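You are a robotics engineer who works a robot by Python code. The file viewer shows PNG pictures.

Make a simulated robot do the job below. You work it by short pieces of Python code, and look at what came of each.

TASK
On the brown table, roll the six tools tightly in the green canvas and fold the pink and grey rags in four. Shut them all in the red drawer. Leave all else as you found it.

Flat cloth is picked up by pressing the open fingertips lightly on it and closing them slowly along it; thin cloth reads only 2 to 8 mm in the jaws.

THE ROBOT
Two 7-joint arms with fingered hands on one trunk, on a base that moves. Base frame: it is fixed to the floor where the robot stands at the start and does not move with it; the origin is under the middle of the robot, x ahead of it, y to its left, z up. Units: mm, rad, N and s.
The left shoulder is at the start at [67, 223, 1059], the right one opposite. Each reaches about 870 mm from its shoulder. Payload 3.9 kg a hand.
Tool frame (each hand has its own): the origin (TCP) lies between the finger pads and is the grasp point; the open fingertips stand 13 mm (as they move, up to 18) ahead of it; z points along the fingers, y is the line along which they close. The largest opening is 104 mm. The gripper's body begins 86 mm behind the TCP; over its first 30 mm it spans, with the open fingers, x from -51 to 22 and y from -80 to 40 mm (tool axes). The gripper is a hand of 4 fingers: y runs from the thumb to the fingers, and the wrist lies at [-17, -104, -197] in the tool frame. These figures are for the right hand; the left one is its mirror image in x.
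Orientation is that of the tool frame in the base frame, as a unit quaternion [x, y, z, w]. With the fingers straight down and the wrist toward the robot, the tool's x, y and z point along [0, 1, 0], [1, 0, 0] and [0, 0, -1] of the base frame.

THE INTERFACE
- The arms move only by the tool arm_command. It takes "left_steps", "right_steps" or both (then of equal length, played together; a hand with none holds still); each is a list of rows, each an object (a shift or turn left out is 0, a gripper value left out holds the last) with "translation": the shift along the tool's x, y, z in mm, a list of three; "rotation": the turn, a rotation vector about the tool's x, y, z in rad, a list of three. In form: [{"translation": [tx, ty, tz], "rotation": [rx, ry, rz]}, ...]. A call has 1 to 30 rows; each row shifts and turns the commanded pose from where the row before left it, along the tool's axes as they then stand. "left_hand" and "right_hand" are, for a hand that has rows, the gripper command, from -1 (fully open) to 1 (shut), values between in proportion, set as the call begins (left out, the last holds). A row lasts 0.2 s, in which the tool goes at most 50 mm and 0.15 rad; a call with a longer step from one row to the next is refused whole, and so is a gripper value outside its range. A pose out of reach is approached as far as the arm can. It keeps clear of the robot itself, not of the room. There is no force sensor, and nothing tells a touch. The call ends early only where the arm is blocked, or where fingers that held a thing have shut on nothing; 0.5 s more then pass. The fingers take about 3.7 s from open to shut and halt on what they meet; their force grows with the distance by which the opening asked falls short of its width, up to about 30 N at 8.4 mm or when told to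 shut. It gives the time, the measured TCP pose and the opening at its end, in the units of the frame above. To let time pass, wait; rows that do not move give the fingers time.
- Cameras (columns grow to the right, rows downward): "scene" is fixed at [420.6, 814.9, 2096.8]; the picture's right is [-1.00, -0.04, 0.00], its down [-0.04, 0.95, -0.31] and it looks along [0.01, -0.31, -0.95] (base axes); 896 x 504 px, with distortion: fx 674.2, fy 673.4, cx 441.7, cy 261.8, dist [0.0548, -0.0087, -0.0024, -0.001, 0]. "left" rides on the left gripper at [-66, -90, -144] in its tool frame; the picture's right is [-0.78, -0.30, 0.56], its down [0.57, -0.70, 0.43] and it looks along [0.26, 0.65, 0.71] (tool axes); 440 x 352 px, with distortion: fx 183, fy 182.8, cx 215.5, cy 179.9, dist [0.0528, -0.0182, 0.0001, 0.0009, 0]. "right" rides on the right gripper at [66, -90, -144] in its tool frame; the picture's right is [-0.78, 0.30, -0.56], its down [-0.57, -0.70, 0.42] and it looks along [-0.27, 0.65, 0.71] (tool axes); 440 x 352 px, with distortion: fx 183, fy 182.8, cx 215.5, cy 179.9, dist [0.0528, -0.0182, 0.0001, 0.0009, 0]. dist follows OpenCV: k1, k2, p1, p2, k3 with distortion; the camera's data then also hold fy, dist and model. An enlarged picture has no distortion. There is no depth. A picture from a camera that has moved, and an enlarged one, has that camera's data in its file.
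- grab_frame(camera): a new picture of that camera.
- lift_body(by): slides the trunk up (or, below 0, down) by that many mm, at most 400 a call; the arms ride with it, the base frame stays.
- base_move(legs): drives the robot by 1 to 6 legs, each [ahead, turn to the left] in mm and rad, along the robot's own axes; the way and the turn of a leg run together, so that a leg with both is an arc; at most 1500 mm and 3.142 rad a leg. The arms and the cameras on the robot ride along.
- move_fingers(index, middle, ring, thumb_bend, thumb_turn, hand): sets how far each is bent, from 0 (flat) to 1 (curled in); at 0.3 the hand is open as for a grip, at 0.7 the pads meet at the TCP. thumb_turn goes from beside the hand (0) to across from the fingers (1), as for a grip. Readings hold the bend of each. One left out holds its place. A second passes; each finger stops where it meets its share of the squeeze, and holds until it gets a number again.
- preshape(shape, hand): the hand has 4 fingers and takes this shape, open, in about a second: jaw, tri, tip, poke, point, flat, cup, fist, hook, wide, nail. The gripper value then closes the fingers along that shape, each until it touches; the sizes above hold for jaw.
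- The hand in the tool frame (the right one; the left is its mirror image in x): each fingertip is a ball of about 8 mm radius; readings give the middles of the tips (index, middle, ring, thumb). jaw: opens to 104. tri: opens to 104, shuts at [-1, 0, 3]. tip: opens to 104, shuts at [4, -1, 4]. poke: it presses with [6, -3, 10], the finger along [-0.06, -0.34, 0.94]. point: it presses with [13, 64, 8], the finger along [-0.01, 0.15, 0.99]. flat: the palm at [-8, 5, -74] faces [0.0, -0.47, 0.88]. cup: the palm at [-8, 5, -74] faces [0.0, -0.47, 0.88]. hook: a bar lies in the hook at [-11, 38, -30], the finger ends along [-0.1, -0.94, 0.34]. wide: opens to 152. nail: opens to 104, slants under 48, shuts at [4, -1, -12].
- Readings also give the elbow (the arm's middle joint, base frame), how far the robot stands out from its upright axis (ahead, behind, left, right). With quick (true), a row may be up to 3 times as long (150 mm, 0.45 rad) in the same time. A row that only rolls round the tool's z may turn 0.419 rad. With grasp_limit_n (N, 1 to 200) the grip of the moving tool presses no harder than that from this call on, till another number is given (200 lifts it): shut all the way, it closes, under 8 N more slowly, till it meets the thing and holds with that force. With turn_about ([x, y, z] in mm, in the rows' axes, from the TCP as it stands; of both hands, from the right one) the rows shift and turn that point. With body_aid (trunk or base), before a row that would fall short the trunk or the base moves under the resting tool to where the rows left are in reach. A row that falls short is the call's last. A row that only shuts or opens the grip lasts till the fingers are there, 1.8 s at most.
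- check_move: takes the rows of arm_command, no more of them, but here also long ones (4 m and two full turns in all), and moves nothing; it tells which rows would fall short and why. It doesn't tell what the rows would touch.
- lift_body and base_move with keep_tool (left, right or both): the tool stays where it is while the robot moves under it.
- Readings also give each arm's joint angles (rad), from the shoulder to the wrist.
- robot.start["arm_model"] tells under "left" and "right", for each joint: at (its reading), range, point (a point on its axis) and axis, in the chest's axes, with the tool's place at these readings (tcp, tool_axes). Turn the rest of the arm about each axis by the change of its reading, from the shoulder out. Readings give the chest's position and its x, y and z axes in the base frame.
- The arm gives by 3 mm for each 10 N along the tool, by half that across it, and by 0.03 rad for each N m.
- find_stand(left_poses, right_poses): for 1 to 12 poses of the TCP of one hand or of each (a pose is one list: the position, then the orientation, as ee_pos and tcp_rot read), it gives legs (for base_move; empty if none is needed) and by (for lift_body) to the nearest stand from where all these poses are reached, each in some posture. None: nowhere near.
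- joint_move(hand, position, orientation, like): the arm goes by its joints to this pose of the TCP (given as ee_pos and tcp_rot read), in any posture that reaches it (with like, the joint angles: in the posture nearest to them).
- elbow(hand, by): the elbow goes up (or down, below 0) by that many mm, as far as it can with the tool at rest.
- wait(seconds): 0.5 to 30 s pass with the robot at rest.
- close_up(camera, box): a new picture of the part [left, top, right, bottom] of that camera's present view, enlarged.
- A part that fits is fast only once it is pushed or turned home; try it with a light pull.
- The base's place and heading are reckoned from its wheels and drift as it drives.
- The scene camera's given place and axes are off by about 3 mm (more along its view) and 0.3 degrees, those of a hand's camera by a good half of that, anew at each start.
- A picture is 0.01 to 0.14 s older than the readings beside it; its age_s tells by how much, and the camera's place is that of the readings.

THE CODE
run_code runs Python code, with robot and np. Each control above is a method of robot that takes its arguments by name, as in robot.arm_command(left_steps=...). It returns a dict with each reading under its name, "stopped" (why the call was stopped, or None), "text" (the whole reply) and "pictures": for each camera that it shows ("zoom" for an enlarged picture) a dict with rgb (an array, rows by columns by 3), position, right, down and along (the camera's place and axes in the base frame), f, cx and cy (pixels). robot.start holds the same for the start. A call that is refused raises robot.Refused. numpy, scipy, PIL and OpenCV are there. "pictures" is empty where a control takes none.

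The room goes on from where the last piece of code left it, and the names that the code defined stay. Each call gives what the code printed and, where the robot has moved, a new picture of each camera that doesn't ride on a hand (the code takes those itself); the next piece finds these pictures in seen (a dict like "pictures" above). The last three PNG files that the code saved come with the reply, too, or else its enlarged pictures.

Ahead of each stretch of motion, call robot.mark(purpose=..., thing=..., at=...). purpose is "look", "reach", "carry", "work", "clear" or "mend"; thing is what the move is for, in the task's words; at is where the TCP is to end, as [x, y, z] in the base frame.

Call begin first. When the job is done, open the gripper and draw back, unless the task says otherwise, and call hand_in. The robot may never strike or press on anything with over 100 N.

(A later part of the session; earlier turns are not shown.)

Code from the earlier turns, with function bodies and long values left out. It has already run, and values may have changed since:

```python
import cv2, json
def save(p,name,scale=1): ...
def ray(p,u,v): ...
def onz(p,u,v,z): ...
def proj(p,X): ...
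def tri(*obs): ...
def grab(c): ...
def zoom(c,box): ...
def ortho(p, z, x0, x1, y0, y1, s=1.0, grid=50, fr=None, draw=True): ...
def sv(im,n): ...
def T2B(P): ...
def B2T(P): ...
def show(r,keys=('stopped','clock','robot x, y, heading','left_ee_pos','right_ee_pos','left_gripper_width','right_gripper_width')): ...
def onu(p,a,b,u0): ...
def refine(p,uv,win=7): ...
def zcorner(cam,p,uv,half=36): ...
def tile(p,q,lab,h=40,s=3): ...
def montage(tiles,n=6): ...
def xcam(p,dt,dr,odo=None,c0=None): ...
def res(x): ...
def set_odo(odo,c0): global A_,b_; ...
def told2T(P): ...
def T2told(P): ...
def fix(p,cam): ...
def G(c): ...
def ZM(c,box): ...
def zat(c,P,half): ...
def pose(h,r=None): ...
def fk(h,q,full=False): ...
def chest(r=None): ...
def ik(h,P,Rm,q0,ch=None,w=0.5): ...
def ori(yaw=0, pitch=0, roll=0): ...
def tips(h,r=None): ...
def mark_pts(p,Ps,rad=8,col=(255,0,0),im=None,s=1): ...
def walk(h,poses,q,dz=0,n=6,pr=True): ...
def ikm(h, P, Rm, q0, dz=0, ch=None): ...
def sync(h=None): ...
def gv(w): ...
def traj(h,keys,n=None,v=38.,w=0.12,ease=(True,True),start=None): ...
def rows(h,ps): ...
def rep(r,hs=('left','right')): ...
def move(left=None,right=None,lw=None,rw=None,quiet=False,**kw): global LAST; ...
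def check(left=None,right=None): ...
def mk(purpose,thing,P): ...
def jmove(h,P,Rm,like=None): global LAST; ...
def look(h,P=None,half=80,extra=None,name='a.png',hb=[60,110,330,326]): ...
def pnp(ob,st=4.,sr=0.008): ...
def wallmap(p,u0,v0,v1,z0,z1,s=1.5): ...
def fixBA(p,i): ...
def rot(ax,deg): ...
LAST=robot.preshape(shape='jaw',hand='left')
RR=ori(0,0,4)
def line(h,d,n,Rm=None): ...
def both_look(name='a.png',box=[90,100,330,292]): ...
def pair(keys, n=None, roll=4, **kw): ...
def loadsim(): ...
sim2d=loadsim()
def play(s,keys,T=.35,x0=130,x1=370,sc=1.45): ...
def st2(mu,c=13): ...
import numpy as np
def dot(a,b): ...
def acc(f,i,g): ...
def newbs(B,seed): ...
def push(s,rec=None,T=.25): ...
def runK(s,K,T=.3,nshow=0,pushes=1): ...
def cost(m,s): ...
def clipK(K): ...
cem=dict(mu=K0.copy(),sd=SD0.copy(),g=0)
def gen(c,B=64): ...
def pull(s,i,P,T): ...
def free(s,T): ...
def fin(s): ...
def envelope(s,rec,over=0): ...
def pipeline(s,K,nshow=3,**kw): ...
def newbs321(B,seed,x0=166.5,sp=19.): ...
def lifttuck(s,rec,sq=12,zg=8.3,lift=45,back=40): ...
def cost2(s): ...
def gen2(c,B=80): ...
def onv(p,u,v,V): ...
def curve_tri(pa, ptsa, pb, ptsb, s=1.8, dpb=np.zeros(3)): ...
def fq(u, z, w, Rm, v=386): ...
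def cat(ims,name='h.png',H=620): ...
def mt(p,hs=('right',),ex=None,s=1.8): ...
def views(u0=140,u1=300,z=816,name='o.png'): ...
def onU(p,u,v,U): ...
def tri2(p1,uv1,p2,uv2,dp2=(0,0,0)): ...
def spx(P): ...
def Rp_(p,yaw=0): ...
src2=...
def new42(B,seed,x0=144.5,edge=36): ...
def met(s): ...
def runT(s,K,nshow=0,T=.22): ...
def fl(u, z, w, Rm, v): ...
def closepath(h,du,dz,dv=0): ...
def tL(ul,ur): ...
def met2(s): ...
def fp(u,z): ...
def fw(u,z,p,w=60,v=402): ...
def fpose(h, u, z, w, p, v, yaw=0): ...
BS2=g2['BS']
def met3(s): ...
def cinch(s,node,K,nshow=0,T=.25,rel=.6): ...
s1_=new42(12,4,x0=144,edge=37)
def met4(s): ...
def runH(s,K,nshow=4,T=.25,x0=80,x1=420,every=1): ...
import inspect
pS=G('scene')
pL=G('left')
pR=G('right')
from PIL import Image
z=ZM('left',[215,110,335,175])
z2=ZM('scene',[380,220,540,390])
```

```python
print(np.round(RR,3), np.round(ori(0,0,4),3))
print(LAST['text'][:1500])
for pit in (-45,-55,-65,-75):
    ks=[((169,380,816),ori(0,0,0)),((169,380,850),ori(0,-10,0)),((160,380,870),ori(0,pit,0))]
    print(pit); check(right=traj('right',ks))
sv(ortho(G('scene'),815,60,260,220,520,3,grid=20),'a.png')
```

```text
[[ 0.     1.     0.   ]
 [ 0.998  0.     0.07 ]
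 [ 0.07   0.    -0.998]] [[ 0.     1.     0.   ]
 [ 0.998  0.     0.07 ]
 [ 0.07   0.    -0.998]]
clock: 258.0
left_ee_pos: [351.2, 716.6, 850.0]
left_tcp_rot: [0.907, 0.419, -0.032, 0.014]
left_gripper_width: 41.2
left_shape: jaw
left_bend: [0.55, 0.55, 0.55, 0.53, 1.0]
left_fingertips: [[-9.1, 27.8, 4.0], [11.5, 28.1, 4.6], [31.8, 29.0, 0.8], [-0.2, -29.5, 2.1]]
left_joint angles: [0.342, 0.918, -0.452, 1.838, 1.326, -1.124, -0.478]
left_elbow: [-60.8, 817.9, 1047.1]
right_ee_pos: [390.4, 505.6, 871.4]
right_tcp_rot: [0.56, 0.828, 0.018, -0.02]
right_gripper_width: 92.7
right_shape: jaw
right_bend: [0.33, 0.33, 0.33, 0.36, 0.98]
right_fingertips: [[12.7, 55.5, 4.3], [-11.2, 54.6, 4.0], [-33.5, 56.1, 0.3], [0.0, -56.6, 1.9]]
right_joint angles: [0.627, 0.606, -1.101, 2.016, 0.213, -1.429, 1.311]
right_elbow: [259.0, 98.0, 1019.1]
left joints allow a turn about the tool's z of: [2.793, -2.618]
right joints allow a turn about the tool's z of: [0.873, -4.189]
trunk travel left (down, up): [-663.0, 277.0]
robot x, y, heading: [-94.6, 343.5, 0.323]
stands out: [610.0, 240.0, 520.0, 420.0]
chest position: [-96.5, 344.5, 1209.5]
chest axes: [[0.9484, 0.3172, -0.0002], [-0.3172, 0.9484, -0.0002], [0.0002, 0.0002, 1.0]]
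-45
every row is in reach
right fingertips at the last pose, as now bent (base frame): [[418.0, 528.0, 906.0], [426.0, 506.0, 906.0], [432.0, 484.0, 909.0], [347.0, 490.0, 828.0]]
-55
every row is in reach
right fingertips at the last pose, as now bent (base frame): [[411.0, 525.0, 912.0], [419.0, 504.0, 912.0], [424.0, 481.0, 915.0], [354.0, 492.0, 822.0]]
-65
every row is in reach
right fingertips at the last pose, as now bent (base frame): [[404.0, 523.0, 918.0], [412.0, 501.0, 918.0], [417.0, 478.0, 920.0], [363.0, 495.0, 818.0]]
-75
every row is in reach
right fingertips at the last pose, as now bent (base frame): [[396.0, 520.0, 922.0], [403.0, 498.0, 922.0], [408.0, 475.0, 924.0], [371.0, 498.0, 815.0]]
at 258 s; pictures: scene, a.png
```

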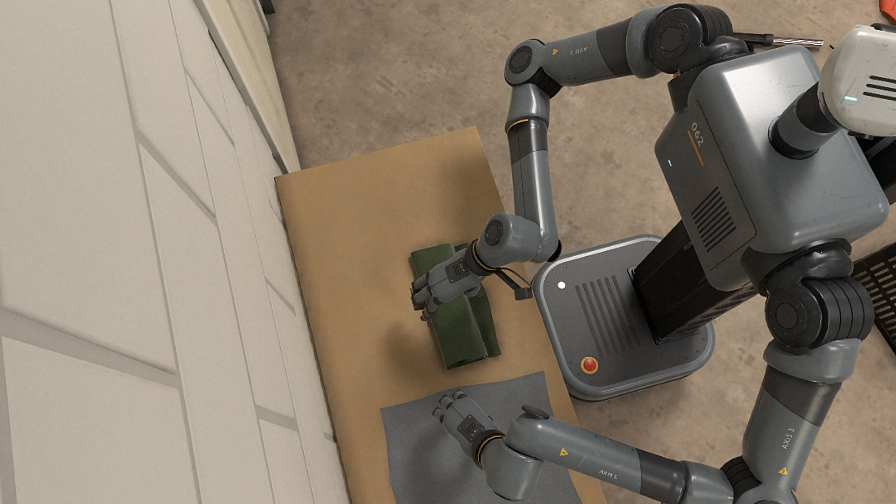

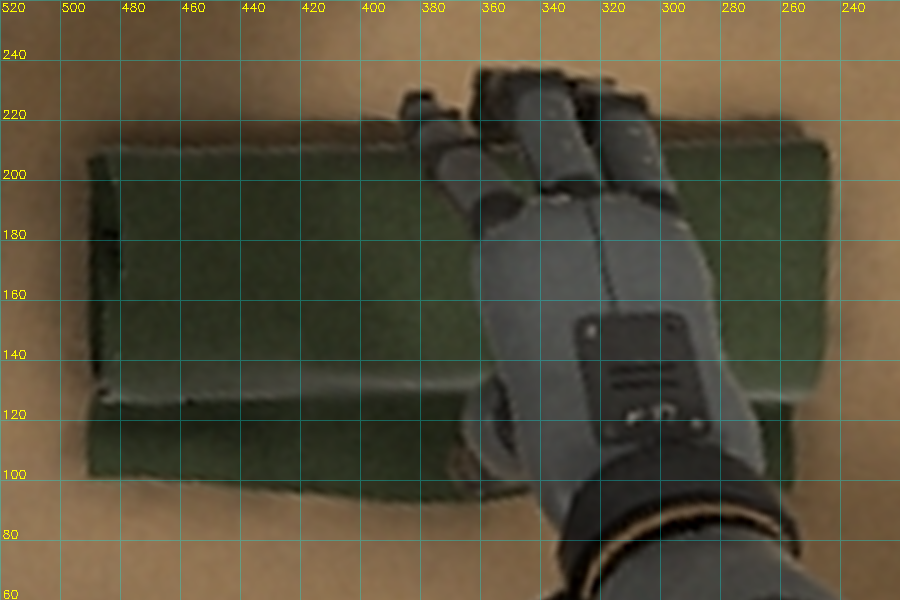

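```python
import copy,time
def mkstate(B,seed):
    S=sim2d;sp=16.8;dz=14.6;x0=144.5
    C=[(x0,10.3),(x0+sp,10.3),(x0+3*sp,10.3),(x0+2*sp,10.3),(x0+sp/2,10.3+dz),(x0+1.5*sp,10.3+dz)]
    P=[(204,16),(197,21),(183,26),(172,34.3),(152,34.6),(143,30),(135,18),(133.5,9),(139,1.5),(146,1),(198,1),(207,4),(211,13),(208,23),(198,31),(175,38),(152,38),(140,33),(131,22),(128,10),(126,2),(96,14)]
    P=np.array(P,float);seg=np.linalg.norm(np.diff(P,axis=0),axis=1);L=np.r_[0,np.cumsum(seg)]
    N=78;ss=np.linspace(0,L[-1],N);X=np.c_[np.interp(ss,L,P[:,0]),np.interp(ss,L,P[:,1])]
    s=BS2(X,C,np.random.default_rng(seed),B);s.l=np.float32(L[-1]/(N-1))
    k=int(round(L[-2]/s.l));s.rest=np.zeros((B,N-2),np.float32);s.rest[:,4]=-.6;s.rest[:,k-1]=-1.0;s.rest[:,k-2]=-.45;s.rest[:,k]=-.45
    s.Bn=(s.mg/s.l*9810*np.random.default_rng(seed+1).uniform(14,20,(B,1))**3/s.l).astype(np.float32)
    free(s,.4);return s,L[-1]
t0=time.time();sA,Lt=mkstate(8,1);print(Lt,time.time()-t0)
def jawgo(s,keys,w,F=8,T=.4,sub=10,wmin=10,open_to=None):
    # keys (u,z,pitch) of the middle between the tips; w array, force-held
    (u0,z0,p0),(u1,z1,p1)=keys
    for i in range(sub):
        a=(i+1)/sub;c=u0+(u1-u0)*a+1j*(z0+(z1-z0)*a);p=np.radians(p0+(p1-p0)*a);y=np.exp(-1j*p)
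        f=((s.ff[:,1]-s.ff[:,0])*np.conj(y)).real/2e6
        if open_to is None: w=np.maximum(w-np.clip((F-f)*.45,0,3.5),wmin)
        else: w=np.minimum(w+5,open_to)
        s.go(np.stack([c-(w/2+7)*y,c+(w/2+7)*y],1),T/sub)
    return w
def snap(s,n=4,x0=70,x1=240): return np.hstack([s.img(b,x0=x0,x1=x1,sc=1.3,lab='ct%.2f t%.2f W%.0f'%(s.ct[b],met4(s)[b,1],met4(s)[b,2])) for b in range(n)])
s=copy.deepcopy(sA);ri=[snap(s,6)]
w=np.full(8,90.);s.go(np.array([169-52+50j,169+52+50j]),.02,jump=True);s.go(np.array([169-52+11.5j,169+52+11.5j]),.25);ri.append(snap(s,6))
w=jawgo(s,((169,11.5,0),(169,11.5,0)),w,T=.9,sub=24);ri.append(snap(s,6));print(w.round())
w=jawgo(s,((169,11.5,0),(169,40,-10)),w,T=.4);ri.append(snap(s,6));print(w.round())
w=jawgo(s,((169,40,-10),(165,65,-68)),w,T=.7,sub=16);ri.append(snap(s,6));print(w.round())
sB=s;wB=w
sv(np.vstack(ri),'a.png');print(time.time()-t0)
```

```text
328.9859095984864 1.8182086944580078
[58. 58. 58. 58. 58. 58. 58. 58.]
[42. 42. 43. 42. 37. 42. 43. 37.]
[10. 10. 10. 10. 10. 10. 10. 10.]
11.351378202438354
at 258 s; pictures: a.png
```

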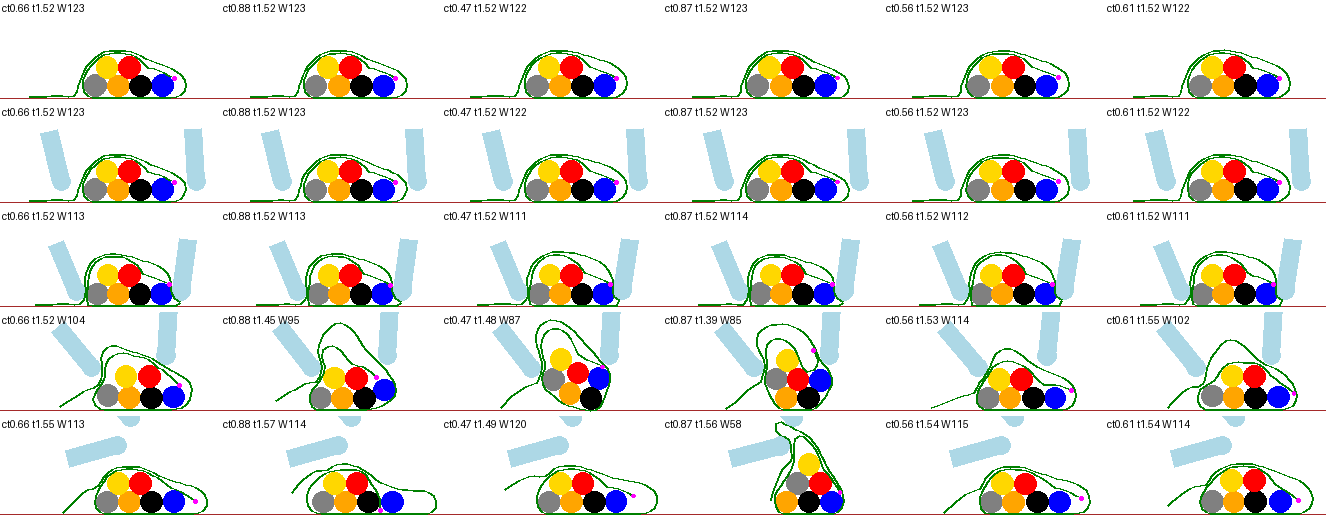

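```python
g5={};exec(src2.replace("lim=np.minimum(load*.6,s.M*9810*4)*s.rb/2e7","lim=load*.6*s.rb/2e7"),g5);BS5=g5['BS']
def clone(s,ms=1.):
    n=copy.deepcopy(s);n.__class__=BS5;n.M=n.M*np.float32(ms);n.I=n.I*np.float32(ms);return n
def jawgo(s,keys,w,F=8,T=.4,sub=10,wmin=6,open_to=None,vmax=40):
    (u0,z0,p0),(u1,z1,p1)=keys
    for i in range(sub):
        a=(i+1)/sub;c=u0+(u1-u0)*a+1j*(z0+(z1-z0)*a);p=np.radians(p0+(p1-p0)*a);y=np.exp(-1j*p)
        f=((s.ff[:,1]-s.ff[:,0])*np.conj(y)).real/2e6
        if open_to is None: w=np.maximum(w-np.clip((F-f)*.5,0,vmax*T/sub),wmin)
        else: w=np.minimum(w+vmax*T/sub,open_to)
        s.go(np.stack([c-(w/2+7)*y,c+(w/2+7)*y],1),T/sub)
    return w
t0=time.time();ri=[]
for zt,F in((8.5,8),(10,8)):
    s=clone(sA,.6);w=np.full(8,86.);s.go(np.array([169-50+50j,169+50+50j]),.02,jump=True);s.go(np.array([169-50+zt*1j,169+50+zt*1j]),.25)
    w=jawgo(s,((169,zt,0),(169,zt,0)),w,F=F,T=1.3,sub=30);ri.append(snap(s,8));print(w.round())
    w=jawgo(s,((169,zt,0),(169,35,0)),w,F=F,T=.8,sub=20);ri.append(snap(s,8));print(w.round())
sv(np.vstack(ri),'a.png');print(time.time()-t0)
ims=[(k,v) for k,v in globals().items() if isinstance(v,dict) and 'rgb' in v]
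print([(k,v['rgb'].shape) for k,v in ims])
th=[cv2.putText(cv2.resize(np.asarray(v['rgb']).astype(np.uint8),(300,220)),k,(4,16),0,.6,(255,255,0),2) for k,v in ims]
while len(th)%6: th.append(np.zeros((220,300,3),np.uint8))
sv(np.vstack([np.hstack(th[i:i+6]) for i in range(0,len(th),6)]),'b.png')
```

```text
[59. 59. 59. 58. 59. 59. 59. 59.]
[37. 41. 36. 29. 39. 40. 31. 34.]
[58. 59. 59. 58. 59. 59. 59. 59.]
[40. 41. 39. 36. 37. 41. 41. 37.]
22.222877502441406
[('p', (352, 440, 3)), ('S0', (504, 896, 3)), ('L0', (352, 440, 3)), ('R0', (352, 440, 3)), ('z1', (351, 440, 3)), ('z2', (506, 896, 3)), ('z', (351, 440, 3)), ('za', (506, 896, 3)), ('zb', (506, 896, 3)), ('zc', (506, 896, 3)), ('a', (351, 440, 3)), ('b', (351, 440, 3)), ('L1', (352, 440, 3)), ('R1', (352, 440, 3)), ('S1', (504, 896, 3)), ('ZR1', (351, 440, 3)), ('ZC1', (506, 896, 3)), ('ZG1', (506, 896, 3)), ('ZB1', (506, 896, 3)), ('L2', (352, 440, 3)), ('R2', (352, 440, 3)), ('ZR2', (351, 440, 3)), ('L3', (352, 440, 3)), ('R3', (352, 440, 3)), ('ZR3', (351, 440, 3)), ('ZL3', (351, 440, 3)), ('zs', (506, 896, 3)), ('zh', (351, 440, 3)), ('z3', (351, 440, 3)), ('z4', (351, 440, 3)), ('z5', (351, 440, 3)), ('Sx', (504, 896, 3)), ('z6', (351, 440, 3)), ('z7', (351, 440, 3)), ('ps', (506, 896, 3)), ('R3f', (352, 440, 3)), ('L3f', (352, 440, 3)), ('zs2', (506, 896, 3)), ('zh2', (351, 440, 3)), ('zl', (351, 440, 3)), ('zr', (351, 440, 3)), ('zl0', (351, 440, 3)), ('zl1', (351, 440, 3)), ('pr_', (352, 440, 3)), ('pl_', (352, 440, 3)), ('z1c', (351, 440, 3)), ('zs1', (506, 896, 3)), ('zl2', (351, 440, 3)), ('zr2', (351, 440, 3)), ('raw', (352, 440, 3)), ('pS', (504, 896, 3)), ('pL', (352, 440, 3)), ('pR', (352, 440, 3))]
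at 258 s; pictures: a.png, b.png
```

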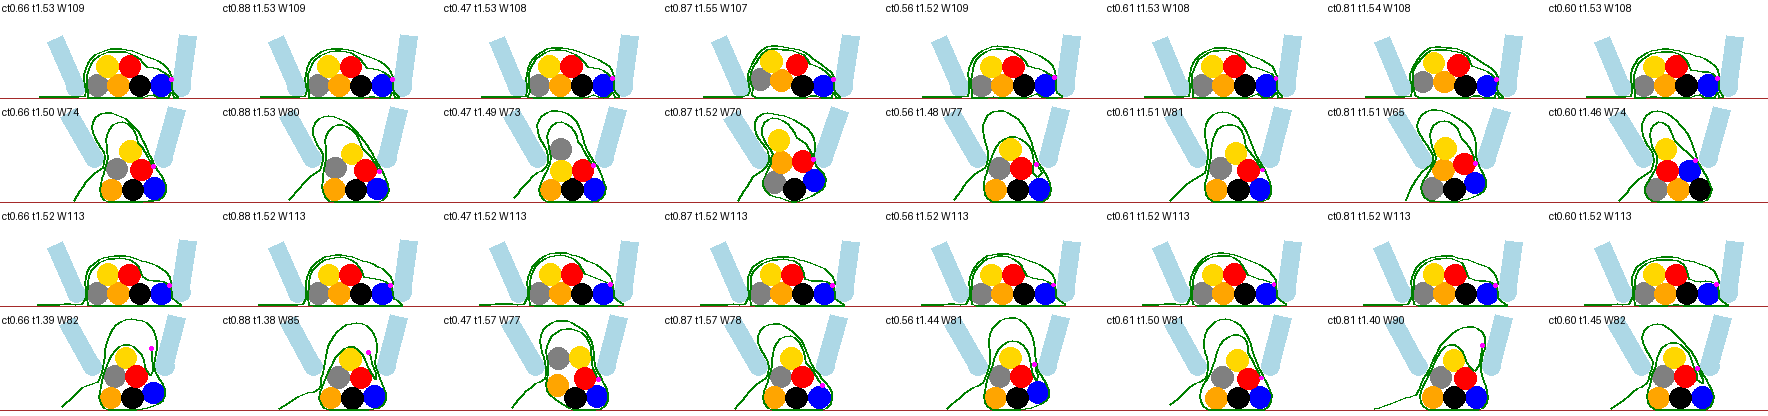

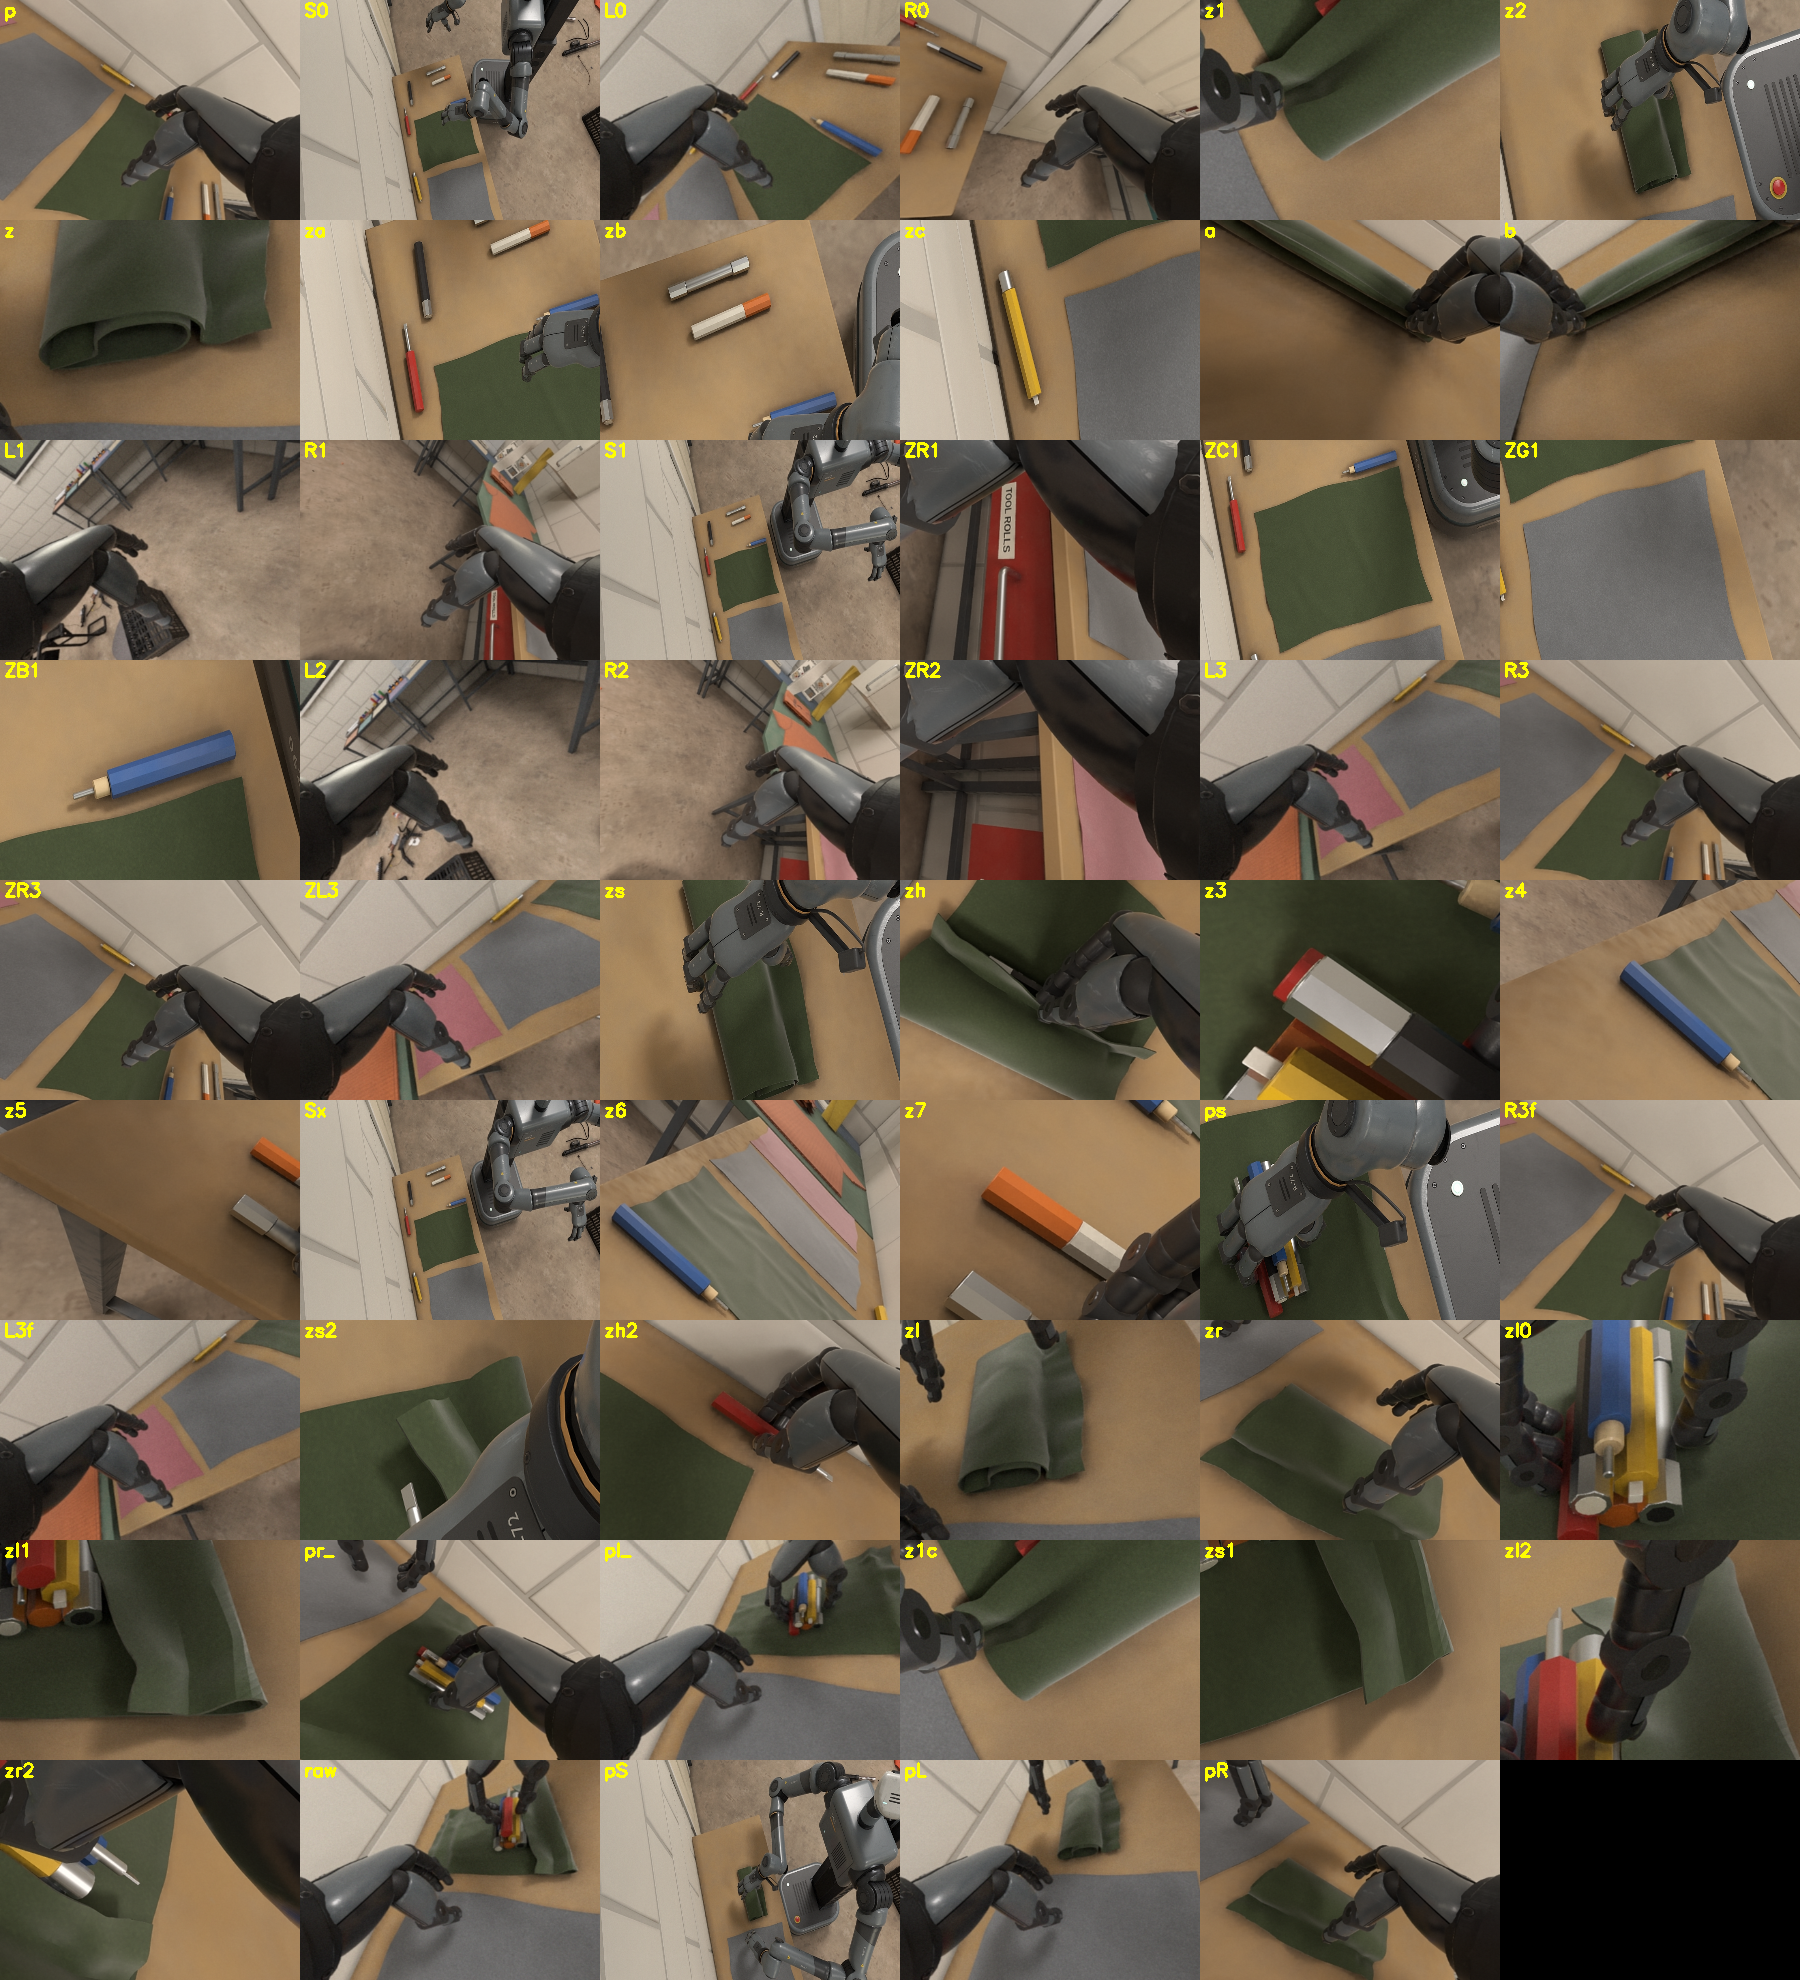

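```python
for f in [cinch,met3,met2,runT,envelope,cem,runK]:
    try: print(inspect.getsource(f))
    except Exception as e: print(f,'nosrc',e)
import os;print(os.cpu_count()); 
import shutil;print(shutil.which('gcc'),shutil.which('cc'),shutil.which('g++'),shutil.which('clang'))
for m in ['numba','torch','jax','cffi','mujoco','taichi']:
    try: __import__(m);print(m,'ok')
    except Exception as e: print(m,'no')
```

```text
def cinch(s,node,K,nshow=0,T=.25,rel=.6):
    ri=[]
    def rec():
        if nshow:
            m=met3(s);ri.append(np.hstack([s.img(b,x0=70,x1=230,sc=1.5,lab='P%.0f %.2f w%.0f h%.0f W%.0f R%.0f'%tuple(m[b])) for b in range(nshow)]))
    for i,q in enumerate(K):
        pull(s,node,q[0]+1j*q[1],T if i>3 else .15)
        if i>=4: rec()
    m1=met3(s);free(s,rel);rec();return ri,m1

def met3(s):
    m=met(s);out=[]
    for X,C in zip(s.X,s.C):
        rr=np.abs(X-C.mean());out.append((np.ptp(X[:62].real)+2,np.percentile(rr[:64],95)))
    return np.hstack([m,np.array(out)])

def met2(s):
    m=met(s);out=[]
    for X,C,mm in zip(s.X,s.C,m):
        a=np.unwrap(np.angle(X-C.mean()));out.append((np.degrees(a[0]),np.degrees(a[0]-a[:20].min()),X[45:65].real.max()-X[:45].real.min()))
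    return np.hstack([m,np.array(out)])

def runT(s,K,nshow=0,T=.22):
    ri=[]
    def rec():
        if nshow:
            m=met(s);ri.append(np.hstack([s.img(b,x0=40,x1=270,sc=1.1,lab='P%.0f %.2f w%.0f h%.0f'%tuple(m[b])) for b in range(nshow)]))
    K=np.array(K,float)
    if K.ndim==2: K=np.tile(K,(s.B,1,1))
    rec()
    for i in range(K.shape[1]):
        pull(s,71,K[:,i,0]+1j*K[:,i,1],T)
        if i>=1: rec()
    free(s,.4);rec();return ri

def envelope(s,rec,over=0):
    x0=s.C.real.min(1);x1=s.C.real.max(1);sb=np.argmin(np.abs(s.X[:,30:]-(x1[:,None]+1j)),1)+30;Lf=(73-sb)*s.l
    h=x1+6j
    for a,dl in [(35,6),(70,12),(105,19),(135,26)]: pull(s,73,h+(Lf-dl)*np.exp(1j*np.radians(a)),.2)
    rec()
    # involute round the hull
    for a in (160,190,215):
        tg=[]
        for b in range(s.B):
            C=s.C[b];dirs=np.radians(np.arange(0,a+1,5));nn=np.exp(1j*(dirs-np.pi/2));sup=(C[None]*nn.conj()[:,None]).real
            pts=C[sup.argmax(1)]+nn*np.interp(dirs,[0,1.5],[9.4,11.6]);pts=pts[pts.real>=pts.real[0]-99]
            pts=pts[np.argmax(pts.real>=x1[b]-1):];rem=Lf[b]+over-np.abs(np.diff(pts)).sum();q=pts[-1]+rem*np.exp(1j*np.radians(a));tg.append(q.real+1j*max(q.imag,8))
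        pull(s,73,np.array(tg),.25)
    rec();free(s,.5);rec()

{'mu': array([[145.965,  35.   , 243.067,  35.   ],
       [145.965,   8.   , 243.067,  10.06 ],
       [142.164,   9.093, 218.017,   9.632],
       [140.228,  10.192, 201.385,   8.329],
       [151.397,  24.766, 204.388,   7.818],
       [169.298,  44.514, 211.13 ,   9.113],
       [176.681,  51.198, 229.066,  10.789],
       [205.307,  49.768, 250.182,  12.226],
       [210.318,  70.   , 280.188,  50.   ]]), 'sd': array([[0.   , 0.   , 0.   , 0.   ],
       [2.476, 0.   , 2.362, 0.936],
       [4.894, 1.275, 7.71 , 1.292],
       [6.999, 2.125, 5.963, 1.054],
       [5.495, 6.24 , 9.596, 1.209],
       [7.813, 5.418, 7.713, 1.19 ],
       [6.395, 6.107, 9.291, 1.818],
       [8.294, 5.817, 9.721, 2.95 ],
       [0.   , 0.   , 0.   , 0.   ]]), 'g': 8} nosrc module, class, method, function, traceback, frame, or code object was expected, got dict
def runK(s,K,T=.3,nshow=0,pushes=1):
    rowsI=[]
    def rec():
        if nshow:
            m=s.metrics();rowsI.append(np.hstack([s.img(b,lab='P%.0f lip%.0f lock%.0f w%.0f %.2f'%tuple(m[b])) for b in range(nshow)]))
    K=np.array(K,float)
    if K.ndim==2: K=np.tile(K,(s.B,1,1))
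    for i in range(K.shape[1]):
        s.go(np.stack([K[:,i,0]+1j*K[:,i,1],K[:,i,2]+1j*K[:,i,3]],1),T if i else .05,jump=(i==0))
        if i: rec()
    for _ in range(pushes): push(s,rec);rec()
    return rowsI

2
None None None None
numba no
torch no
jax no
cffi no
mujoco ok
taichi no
at 258 s; pictures: none, as the robot has not moved
```

```python
def fin1(s,K,T=.3,rec=None,first=True):
    # K: (u,z,dir) of the fingertip centre, scalars or per-sample arrays
    for i,(u,z,d) in enumerate(K):
        f=np.broadcast_to(np.asarray(u)+1j*np.asarray(z),(s.B,))
        F=np.stack([np.full(s.B,-500+500j),f],1)
        s.go(F,.02 if (i==0 and first) else T,jump=(i==0 and first),U=(0,d))
        if rec and (i or not first): rec()
def met5(s):
    out=[]
    for X,C in zip(s.X,s.C):
        a=np.unwrap(np.angle(X-C.mean()));i0=np.argmin(a[:30]);am=np.maximum.accumulate(a[i0:]);sl=np.arange(len(am))*s.l
        P=np.interp(a[i0]+2*np.pi,am,sl);n=i0+int(P/s.l)+1
        out.append((C.real.mean(),P,i0*s.l,np.degrees(a[0])%360,np.ptp(X[:n].real)+2,(a[-1]-a[0])/2/np.pi))
    return np.array(out)
def snap5(s,n=6,x0=90,x1=330,sc=1.1):
    m=met5(s);return np.hstack([s.img(b,x0=x0,x1=x1,sc=sc,lab='c%.0f P%.0f lip%.0f in%.0f W%.0f t%.2f'%tuple(m[b])) for b in range(n)])
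t0=time.time()
s=clone(sA);s.Bn=s.Bn*np.float32(1.0);ri=[snap5(s)]
rec=lambda:ri.append(snap5(s))
fin1(s,[(116,45,-20),(118,13,-20),(131,14,-20),(145,26,-15),(165,38,0),(190,42,10),(215,41,15),(240,38,20),(262,30,25)],rec=rec)
free(s,.4);rec();sC=s
sv(np.vstack(ri),'a.png');print(time.time()-t0, s.mx.round(1))
```

```text
12.70900297164917 [ 6.4  2.6  3.8 10.8 10.2 12.6 12.  13.4]
at 258 s; pictures: a.png
```

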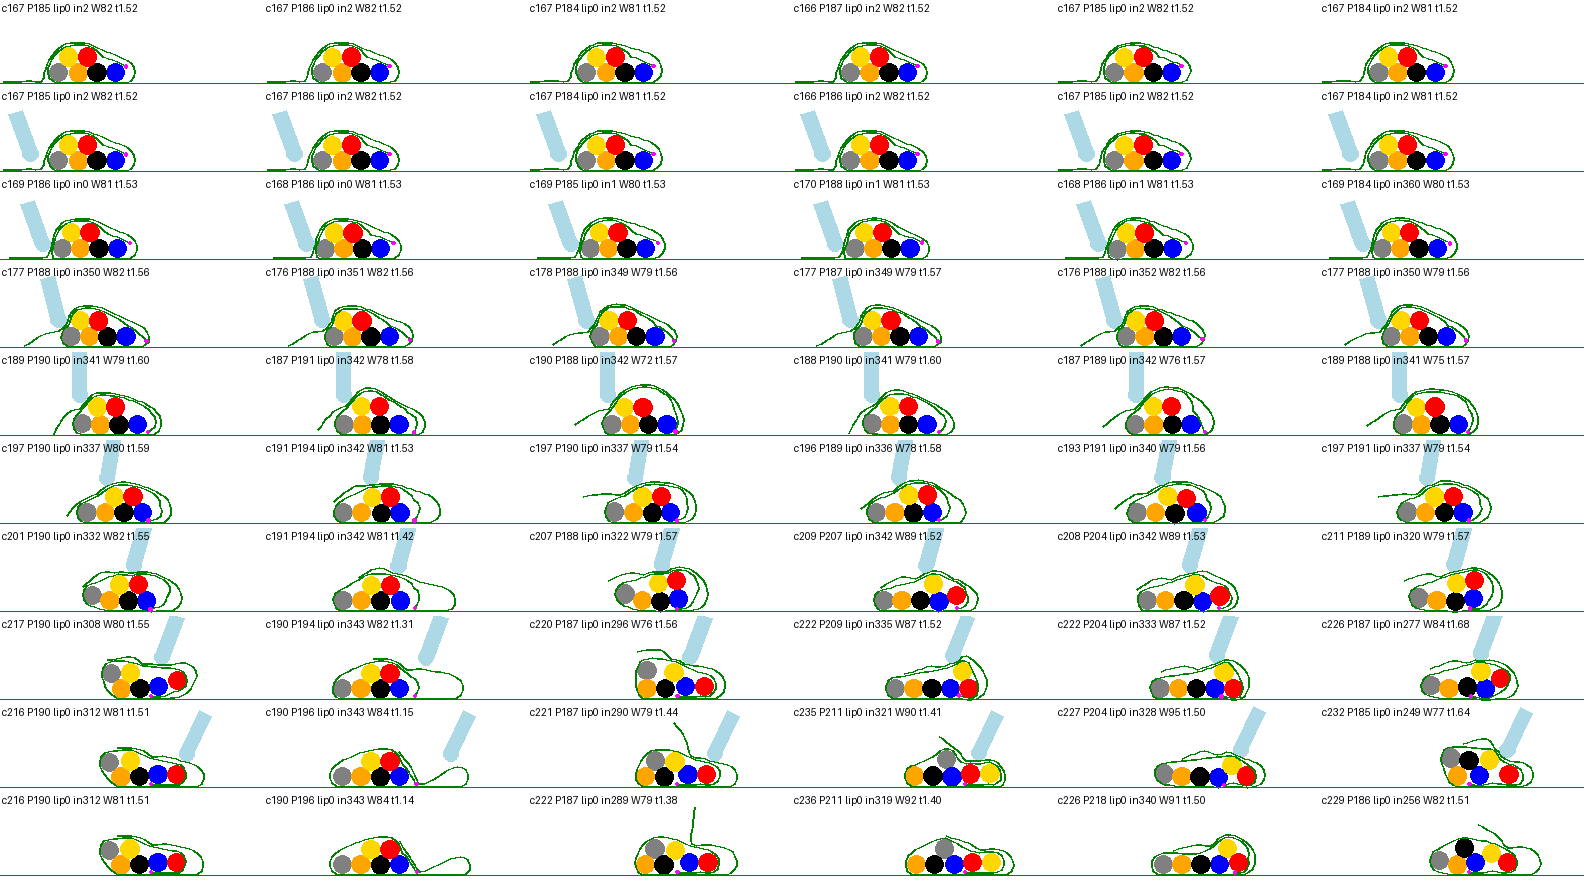

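```python
src6=src2.replace("lim=np.minimum(load*.6,s.M*9810*4)*s.rb/2e7","lim=np.minimum(load*.6,s.M*9810*s.cap)*s.rb/2e7").replace("""            g=2e6*(s.PP-X[:,s.pin])-600*V[:,s.pin];f[:,s.pin]+=g*np.minimum(1,8e6/(np.abs(g)+1))""",
"""            bi=np.arange(B)[:,None];g=2e6*(s.PP-X[bi,s.pin])-600*V[bi,s.pin];g=g*np.minimum(1,s.pmax/(np.abs(g)+1));f[bi,s.pin]+=g;s.pf_=g;s.PP=s.PP+s.PV*s.dt""")
g6={};exec(src6,g6);BS6=g6['BS']
def clone(s,ms=1.):
    n=copy.deepcopy(s);n.__class__=BS6;n.M=n.M*np.float32(ms);n.I=n.I*np.float32(ms)
    if not hasattr(n,'cap'): n.cap=np.where(np.arange(n.B)%2,4,40).astype(np.float32)[:,None];n.pmax=8e6
    return n
def pinat(s,idx):
    s.pin=np.array(idx).reshape(s.B,-1);s.PP=s.X[np.arange(s.B)[:,None],s.pin].copy();s.PV=np.zeros_like(s.PP)
def pinmove(s,tg,T,F=None,U=None,ang=0):
    c=s.PP.mean(1,keepdims=True);new=np.asarray(tg).reshape(-1,1)+(s.PP-c)*np.exp(-1j*np.radians(ang))
    s.PV=((new-s.PP)/(int(T/s.dt)*s.dt)).astype(np.complex64)
    s.go(s.F0 if F is None else F,T,U=U);s.PV=s.PV*0
def near2(s,p):
    d=np.abs(s.X-p);i=d[:,:40].argmin(1);bi=np.arange(s.B);j=50+np.abs(s.X[:,50:]-s.X[bi,i][:,None]).argmin(1);return np.c_[i,j]
def img6(s,b,x0,x1,sc,lab,H=100):
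    from PIL import ImageDraw
    im=Image.new('RGB',(int((x1-x0)*sc),int(H*sc)),'white');d=ImageDraw.Draw(im);P=lambda p:((p.real-x0)*sc,(H-4-p.imag)*sc)
    d.line([P(x0+0j),P(x1+0j)],fill='brown')
    for c,col in zip(s.C[b],['gray','orange','blue','black','gold','red']): d.ellipse([P(c+s.r*(-1+1j)),P(c+s.r*(1-1j))],fill=col)
    for c,u in zip(s.F[b],s.U[b]): d.ellipse([P(c-7+7j),P(c+7-7j)],fill='lightblue');d.line([P(c),P(c+40*u)],fill='lightblue',width=int(14*sc))
    d.line([P(p) for p in s.X[b,:42]],fill='limegreen',width=2);d.line([P(p) for p in s.X[b,41:]],fill='darkgreen',width=2);d.ellipse([P(s.X[b,0]-1.5+1.5j),P(s.X[b,0]+1.5-1.5j)],fill='magenta');d.text((2,2),lab,fill='black');return np.array(im)
def snap6(s,n=7,x0=90,x1=320,sc=1.1,H=100):
    m=met5(s);return np.hstack([img6(s,b,x0,x1,sc,'c%.0f P%.0f lip%.0f in%.0f W%.0f t%.2f'%tuple(m[b]),H) for b in range(n)])
t0=time.time()
s=clone(sA);free(s,.02);ri=[]
pinat(s,near2(s,146+34j));print(s.pin[0],s.PP[0])
for tg,a in((150+55j,0),(163+72j,10),(180+80j,15),(205+74j,20),(228+58j,20),(245+40j,20),(254+26j,10)):
    pinmove(s,tg,.35,ang=a);ri.append(snap6(s))
sD=copy.deepcopy(s);free(s,.5);ri.append(snap6(s))
sv(np.vstack(ri),'a.png');print(time.time()-t0,s.cc.round(2),s.rc.round(2))
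```

```text
[15 60] [146.037+30.931j 146.054+33.458j]
13.52275800704956 [0.82 0.56 0.93 0.82 0.71 0.94 0.7  0.78] [0.3  0.39 0.32 0.34 0.51 0.35 0.42 0.59]
at 258 s; pictures: a.png
```

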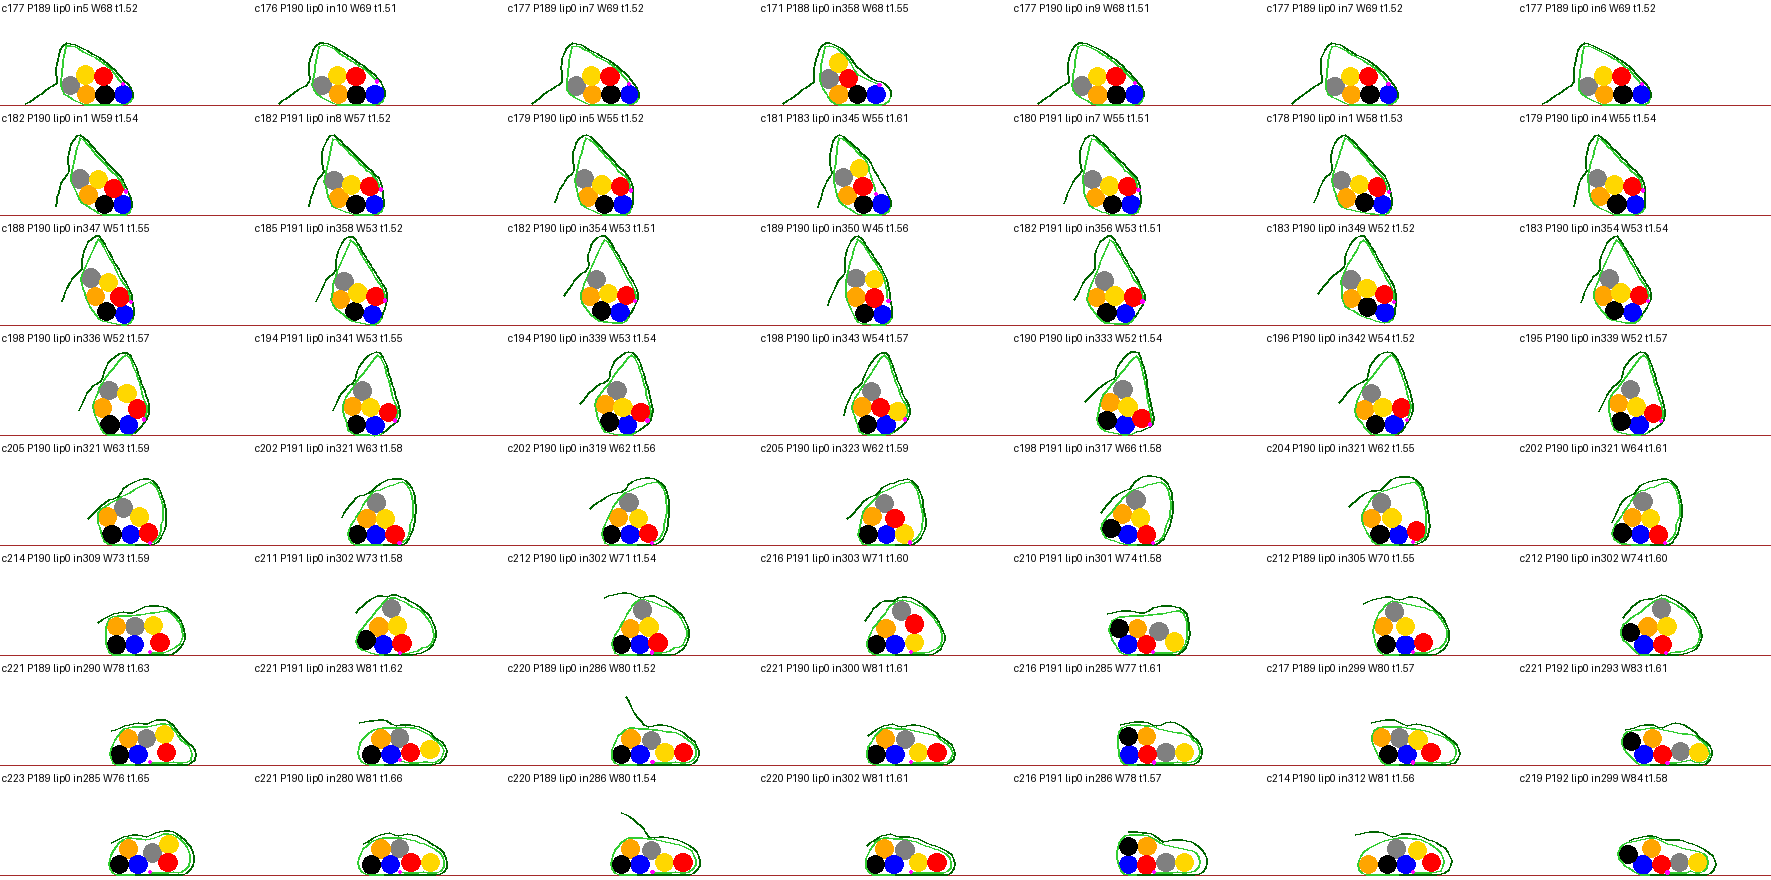

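```python
t0=time.time()
s=copy.deepcopy(sD);free(s,.4)
pinat(s,np.full(s.B,s.N-1))
xf=np.array([X[20:62][X[20:62].imag<3].real.max() for X in s.X]);print(xf)
for tg in (215+80j,260+95j,310+70j,345+30j,352+6j): pinmove(s,np.full(s.B,tg),.25)
free(s,.4);sE=copy.deepcopy(s)
ri=[snap6(s,6,150,400,1.15,70)]
def ruler(s,du=24,zt=9.5,pullmm=45,pmax=5e6,rec=None,d=30):
    xr=s.C.real.max(1)
    fin1(s,[(xr+40,45,d),(xr+40,zt,d),(xr+19,zt,d)],T=.25)
    if rec: rec()
    s.pmax=pmax;pinat(s,np.full(s.B,s.N-14));c=s.PP[:,0].real+1.2j
    for k in (1,2,3):
        pinmove(s,c+pullmm*k/3,.3)
        if rec: rec()
    print('T',np.abs(s.pf_[:,0]/1e6).round(1),'ruler',(s.ff[:,1]/1e6).round(1))
    s.pin=None;s.go(s.F0,.1,U=(0,d));fin1(s,[(xr+40,20,d)],T=.25,first=False);free(s,.4)
    if rec: rec()
rec=lambda:ri.append(snap6(s,6,150,400,1.15,70))
ruler(s,rec=rec);sF=s
sv(np.vstack(ri),'a.png');print(time.time()-t0,met5(s).round(1))
```

```text
[260.148 260.37  260.913 265.238 260.001 254.414 265.868 261.828]
T [5. 5. 5. 5. 5. 5. 5. 5.] ruler [2.4+0.9j 1.3+0.5j 3. +1.6j 1.8+1.4j 2.4+1.j  2.6+1.j  2.7+0.3j 3.1+0.3j]
13.015280961990356 [[227.8 185.8   0.  275.2  75.1   1.2]
 [225.3 189.5   0.  278.7  81.6   1.2]
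 [226.8 188.    0.  323.2  78.9   1.1]
 [225.5 186.    0.  295.4  79.4   1.2]
 [216.7 191.3   0.  307.8  83.6   1.1]
 [220.9 187.2   0.  310.2  79.8   1.1]
 [223.  192.1   0.  301.6  85.    1.1]
 [217.5 193.6   0.  312.7  85.6   1.1]]
at 258 s; pictures: a.png
```

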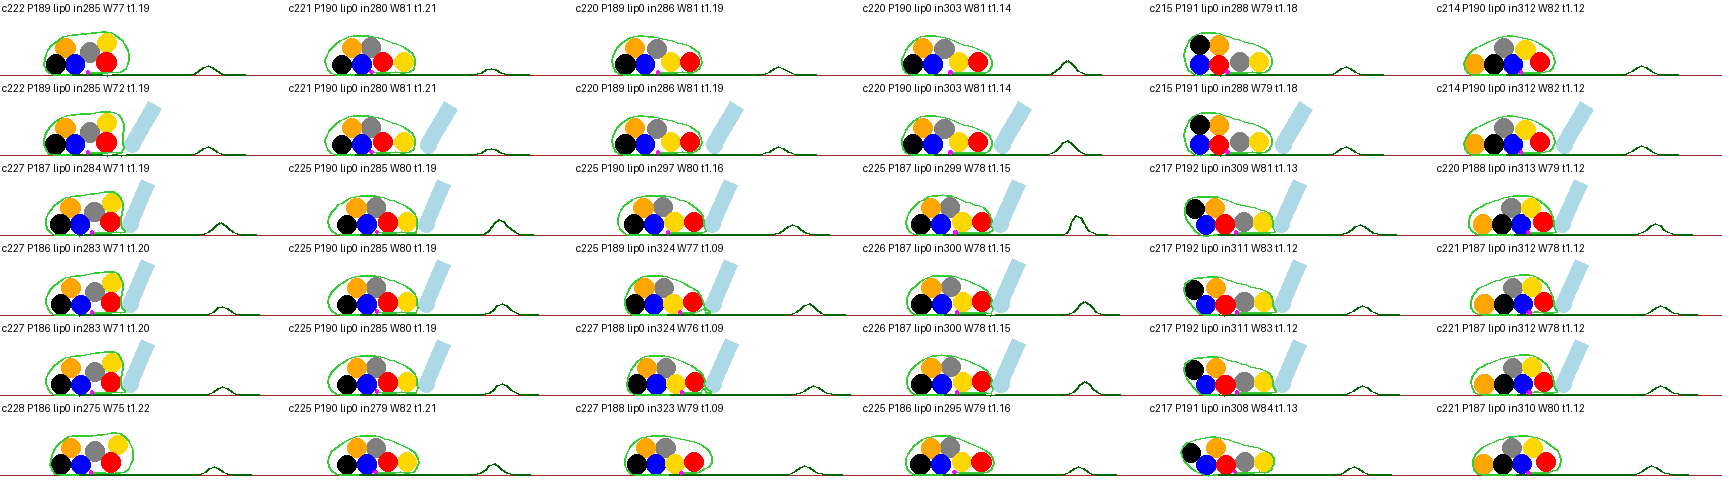

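```python
t0=time.time();ri=[]
for zt,d in ((11,30),(17,15)):
    s=clone(sE,.5)
    rec=lambda:ri.append(snap6(s,6,150,400,1.15,70))
    ruler(s,zt=zt,pullmm=48,pmax=9e6,rec=rec,d=d);print(met5(s)[:,[1,4,5]].round(1).T)
sv(np.vstack(ri),'a.png');print(time.time()-t0)
```

```text
T [6.6 8.2 6.2 7.4 6.7 7.2 9.  3.5] ruler [4.8+1.j  5. +1.8j 4.2+2.9j 4.5+2.j  5.6+1.8j 4.3+3.j  6.3+1.9j 1.4+1.j ]
[[167.5 175.2 188.9 182.  174.5 190.6 187.9 172.2]
 [ 69.6  72.4  78.7  75.8  71.7  78.9  79.6  71.1]
 [  1.2   1.2   1.1   1.1   1.2   1.1   1.1   1.1]]
T [5.3 6.5 6.3 7.3 9.  6.8 9.  9. ] ruler [1.9+2.8j 3.9+2.j  4.3+2.2j 4.1+2.4j 5.2+4.9j 4.3+2.4j 5. +3.5j 3.9+6.9j]
[[200.6 195.8 196.1 200.9 191.7 204.9 192.8 194.5]
 [ 86.7  81.9  81.2  84.   82.3  88.2  83.7  84.8]
 [  1.    1.1   1.1   1.    1.1   1.    1.1   1.1]]
17.97177028656006
at 258 s; pictures: a.png
```

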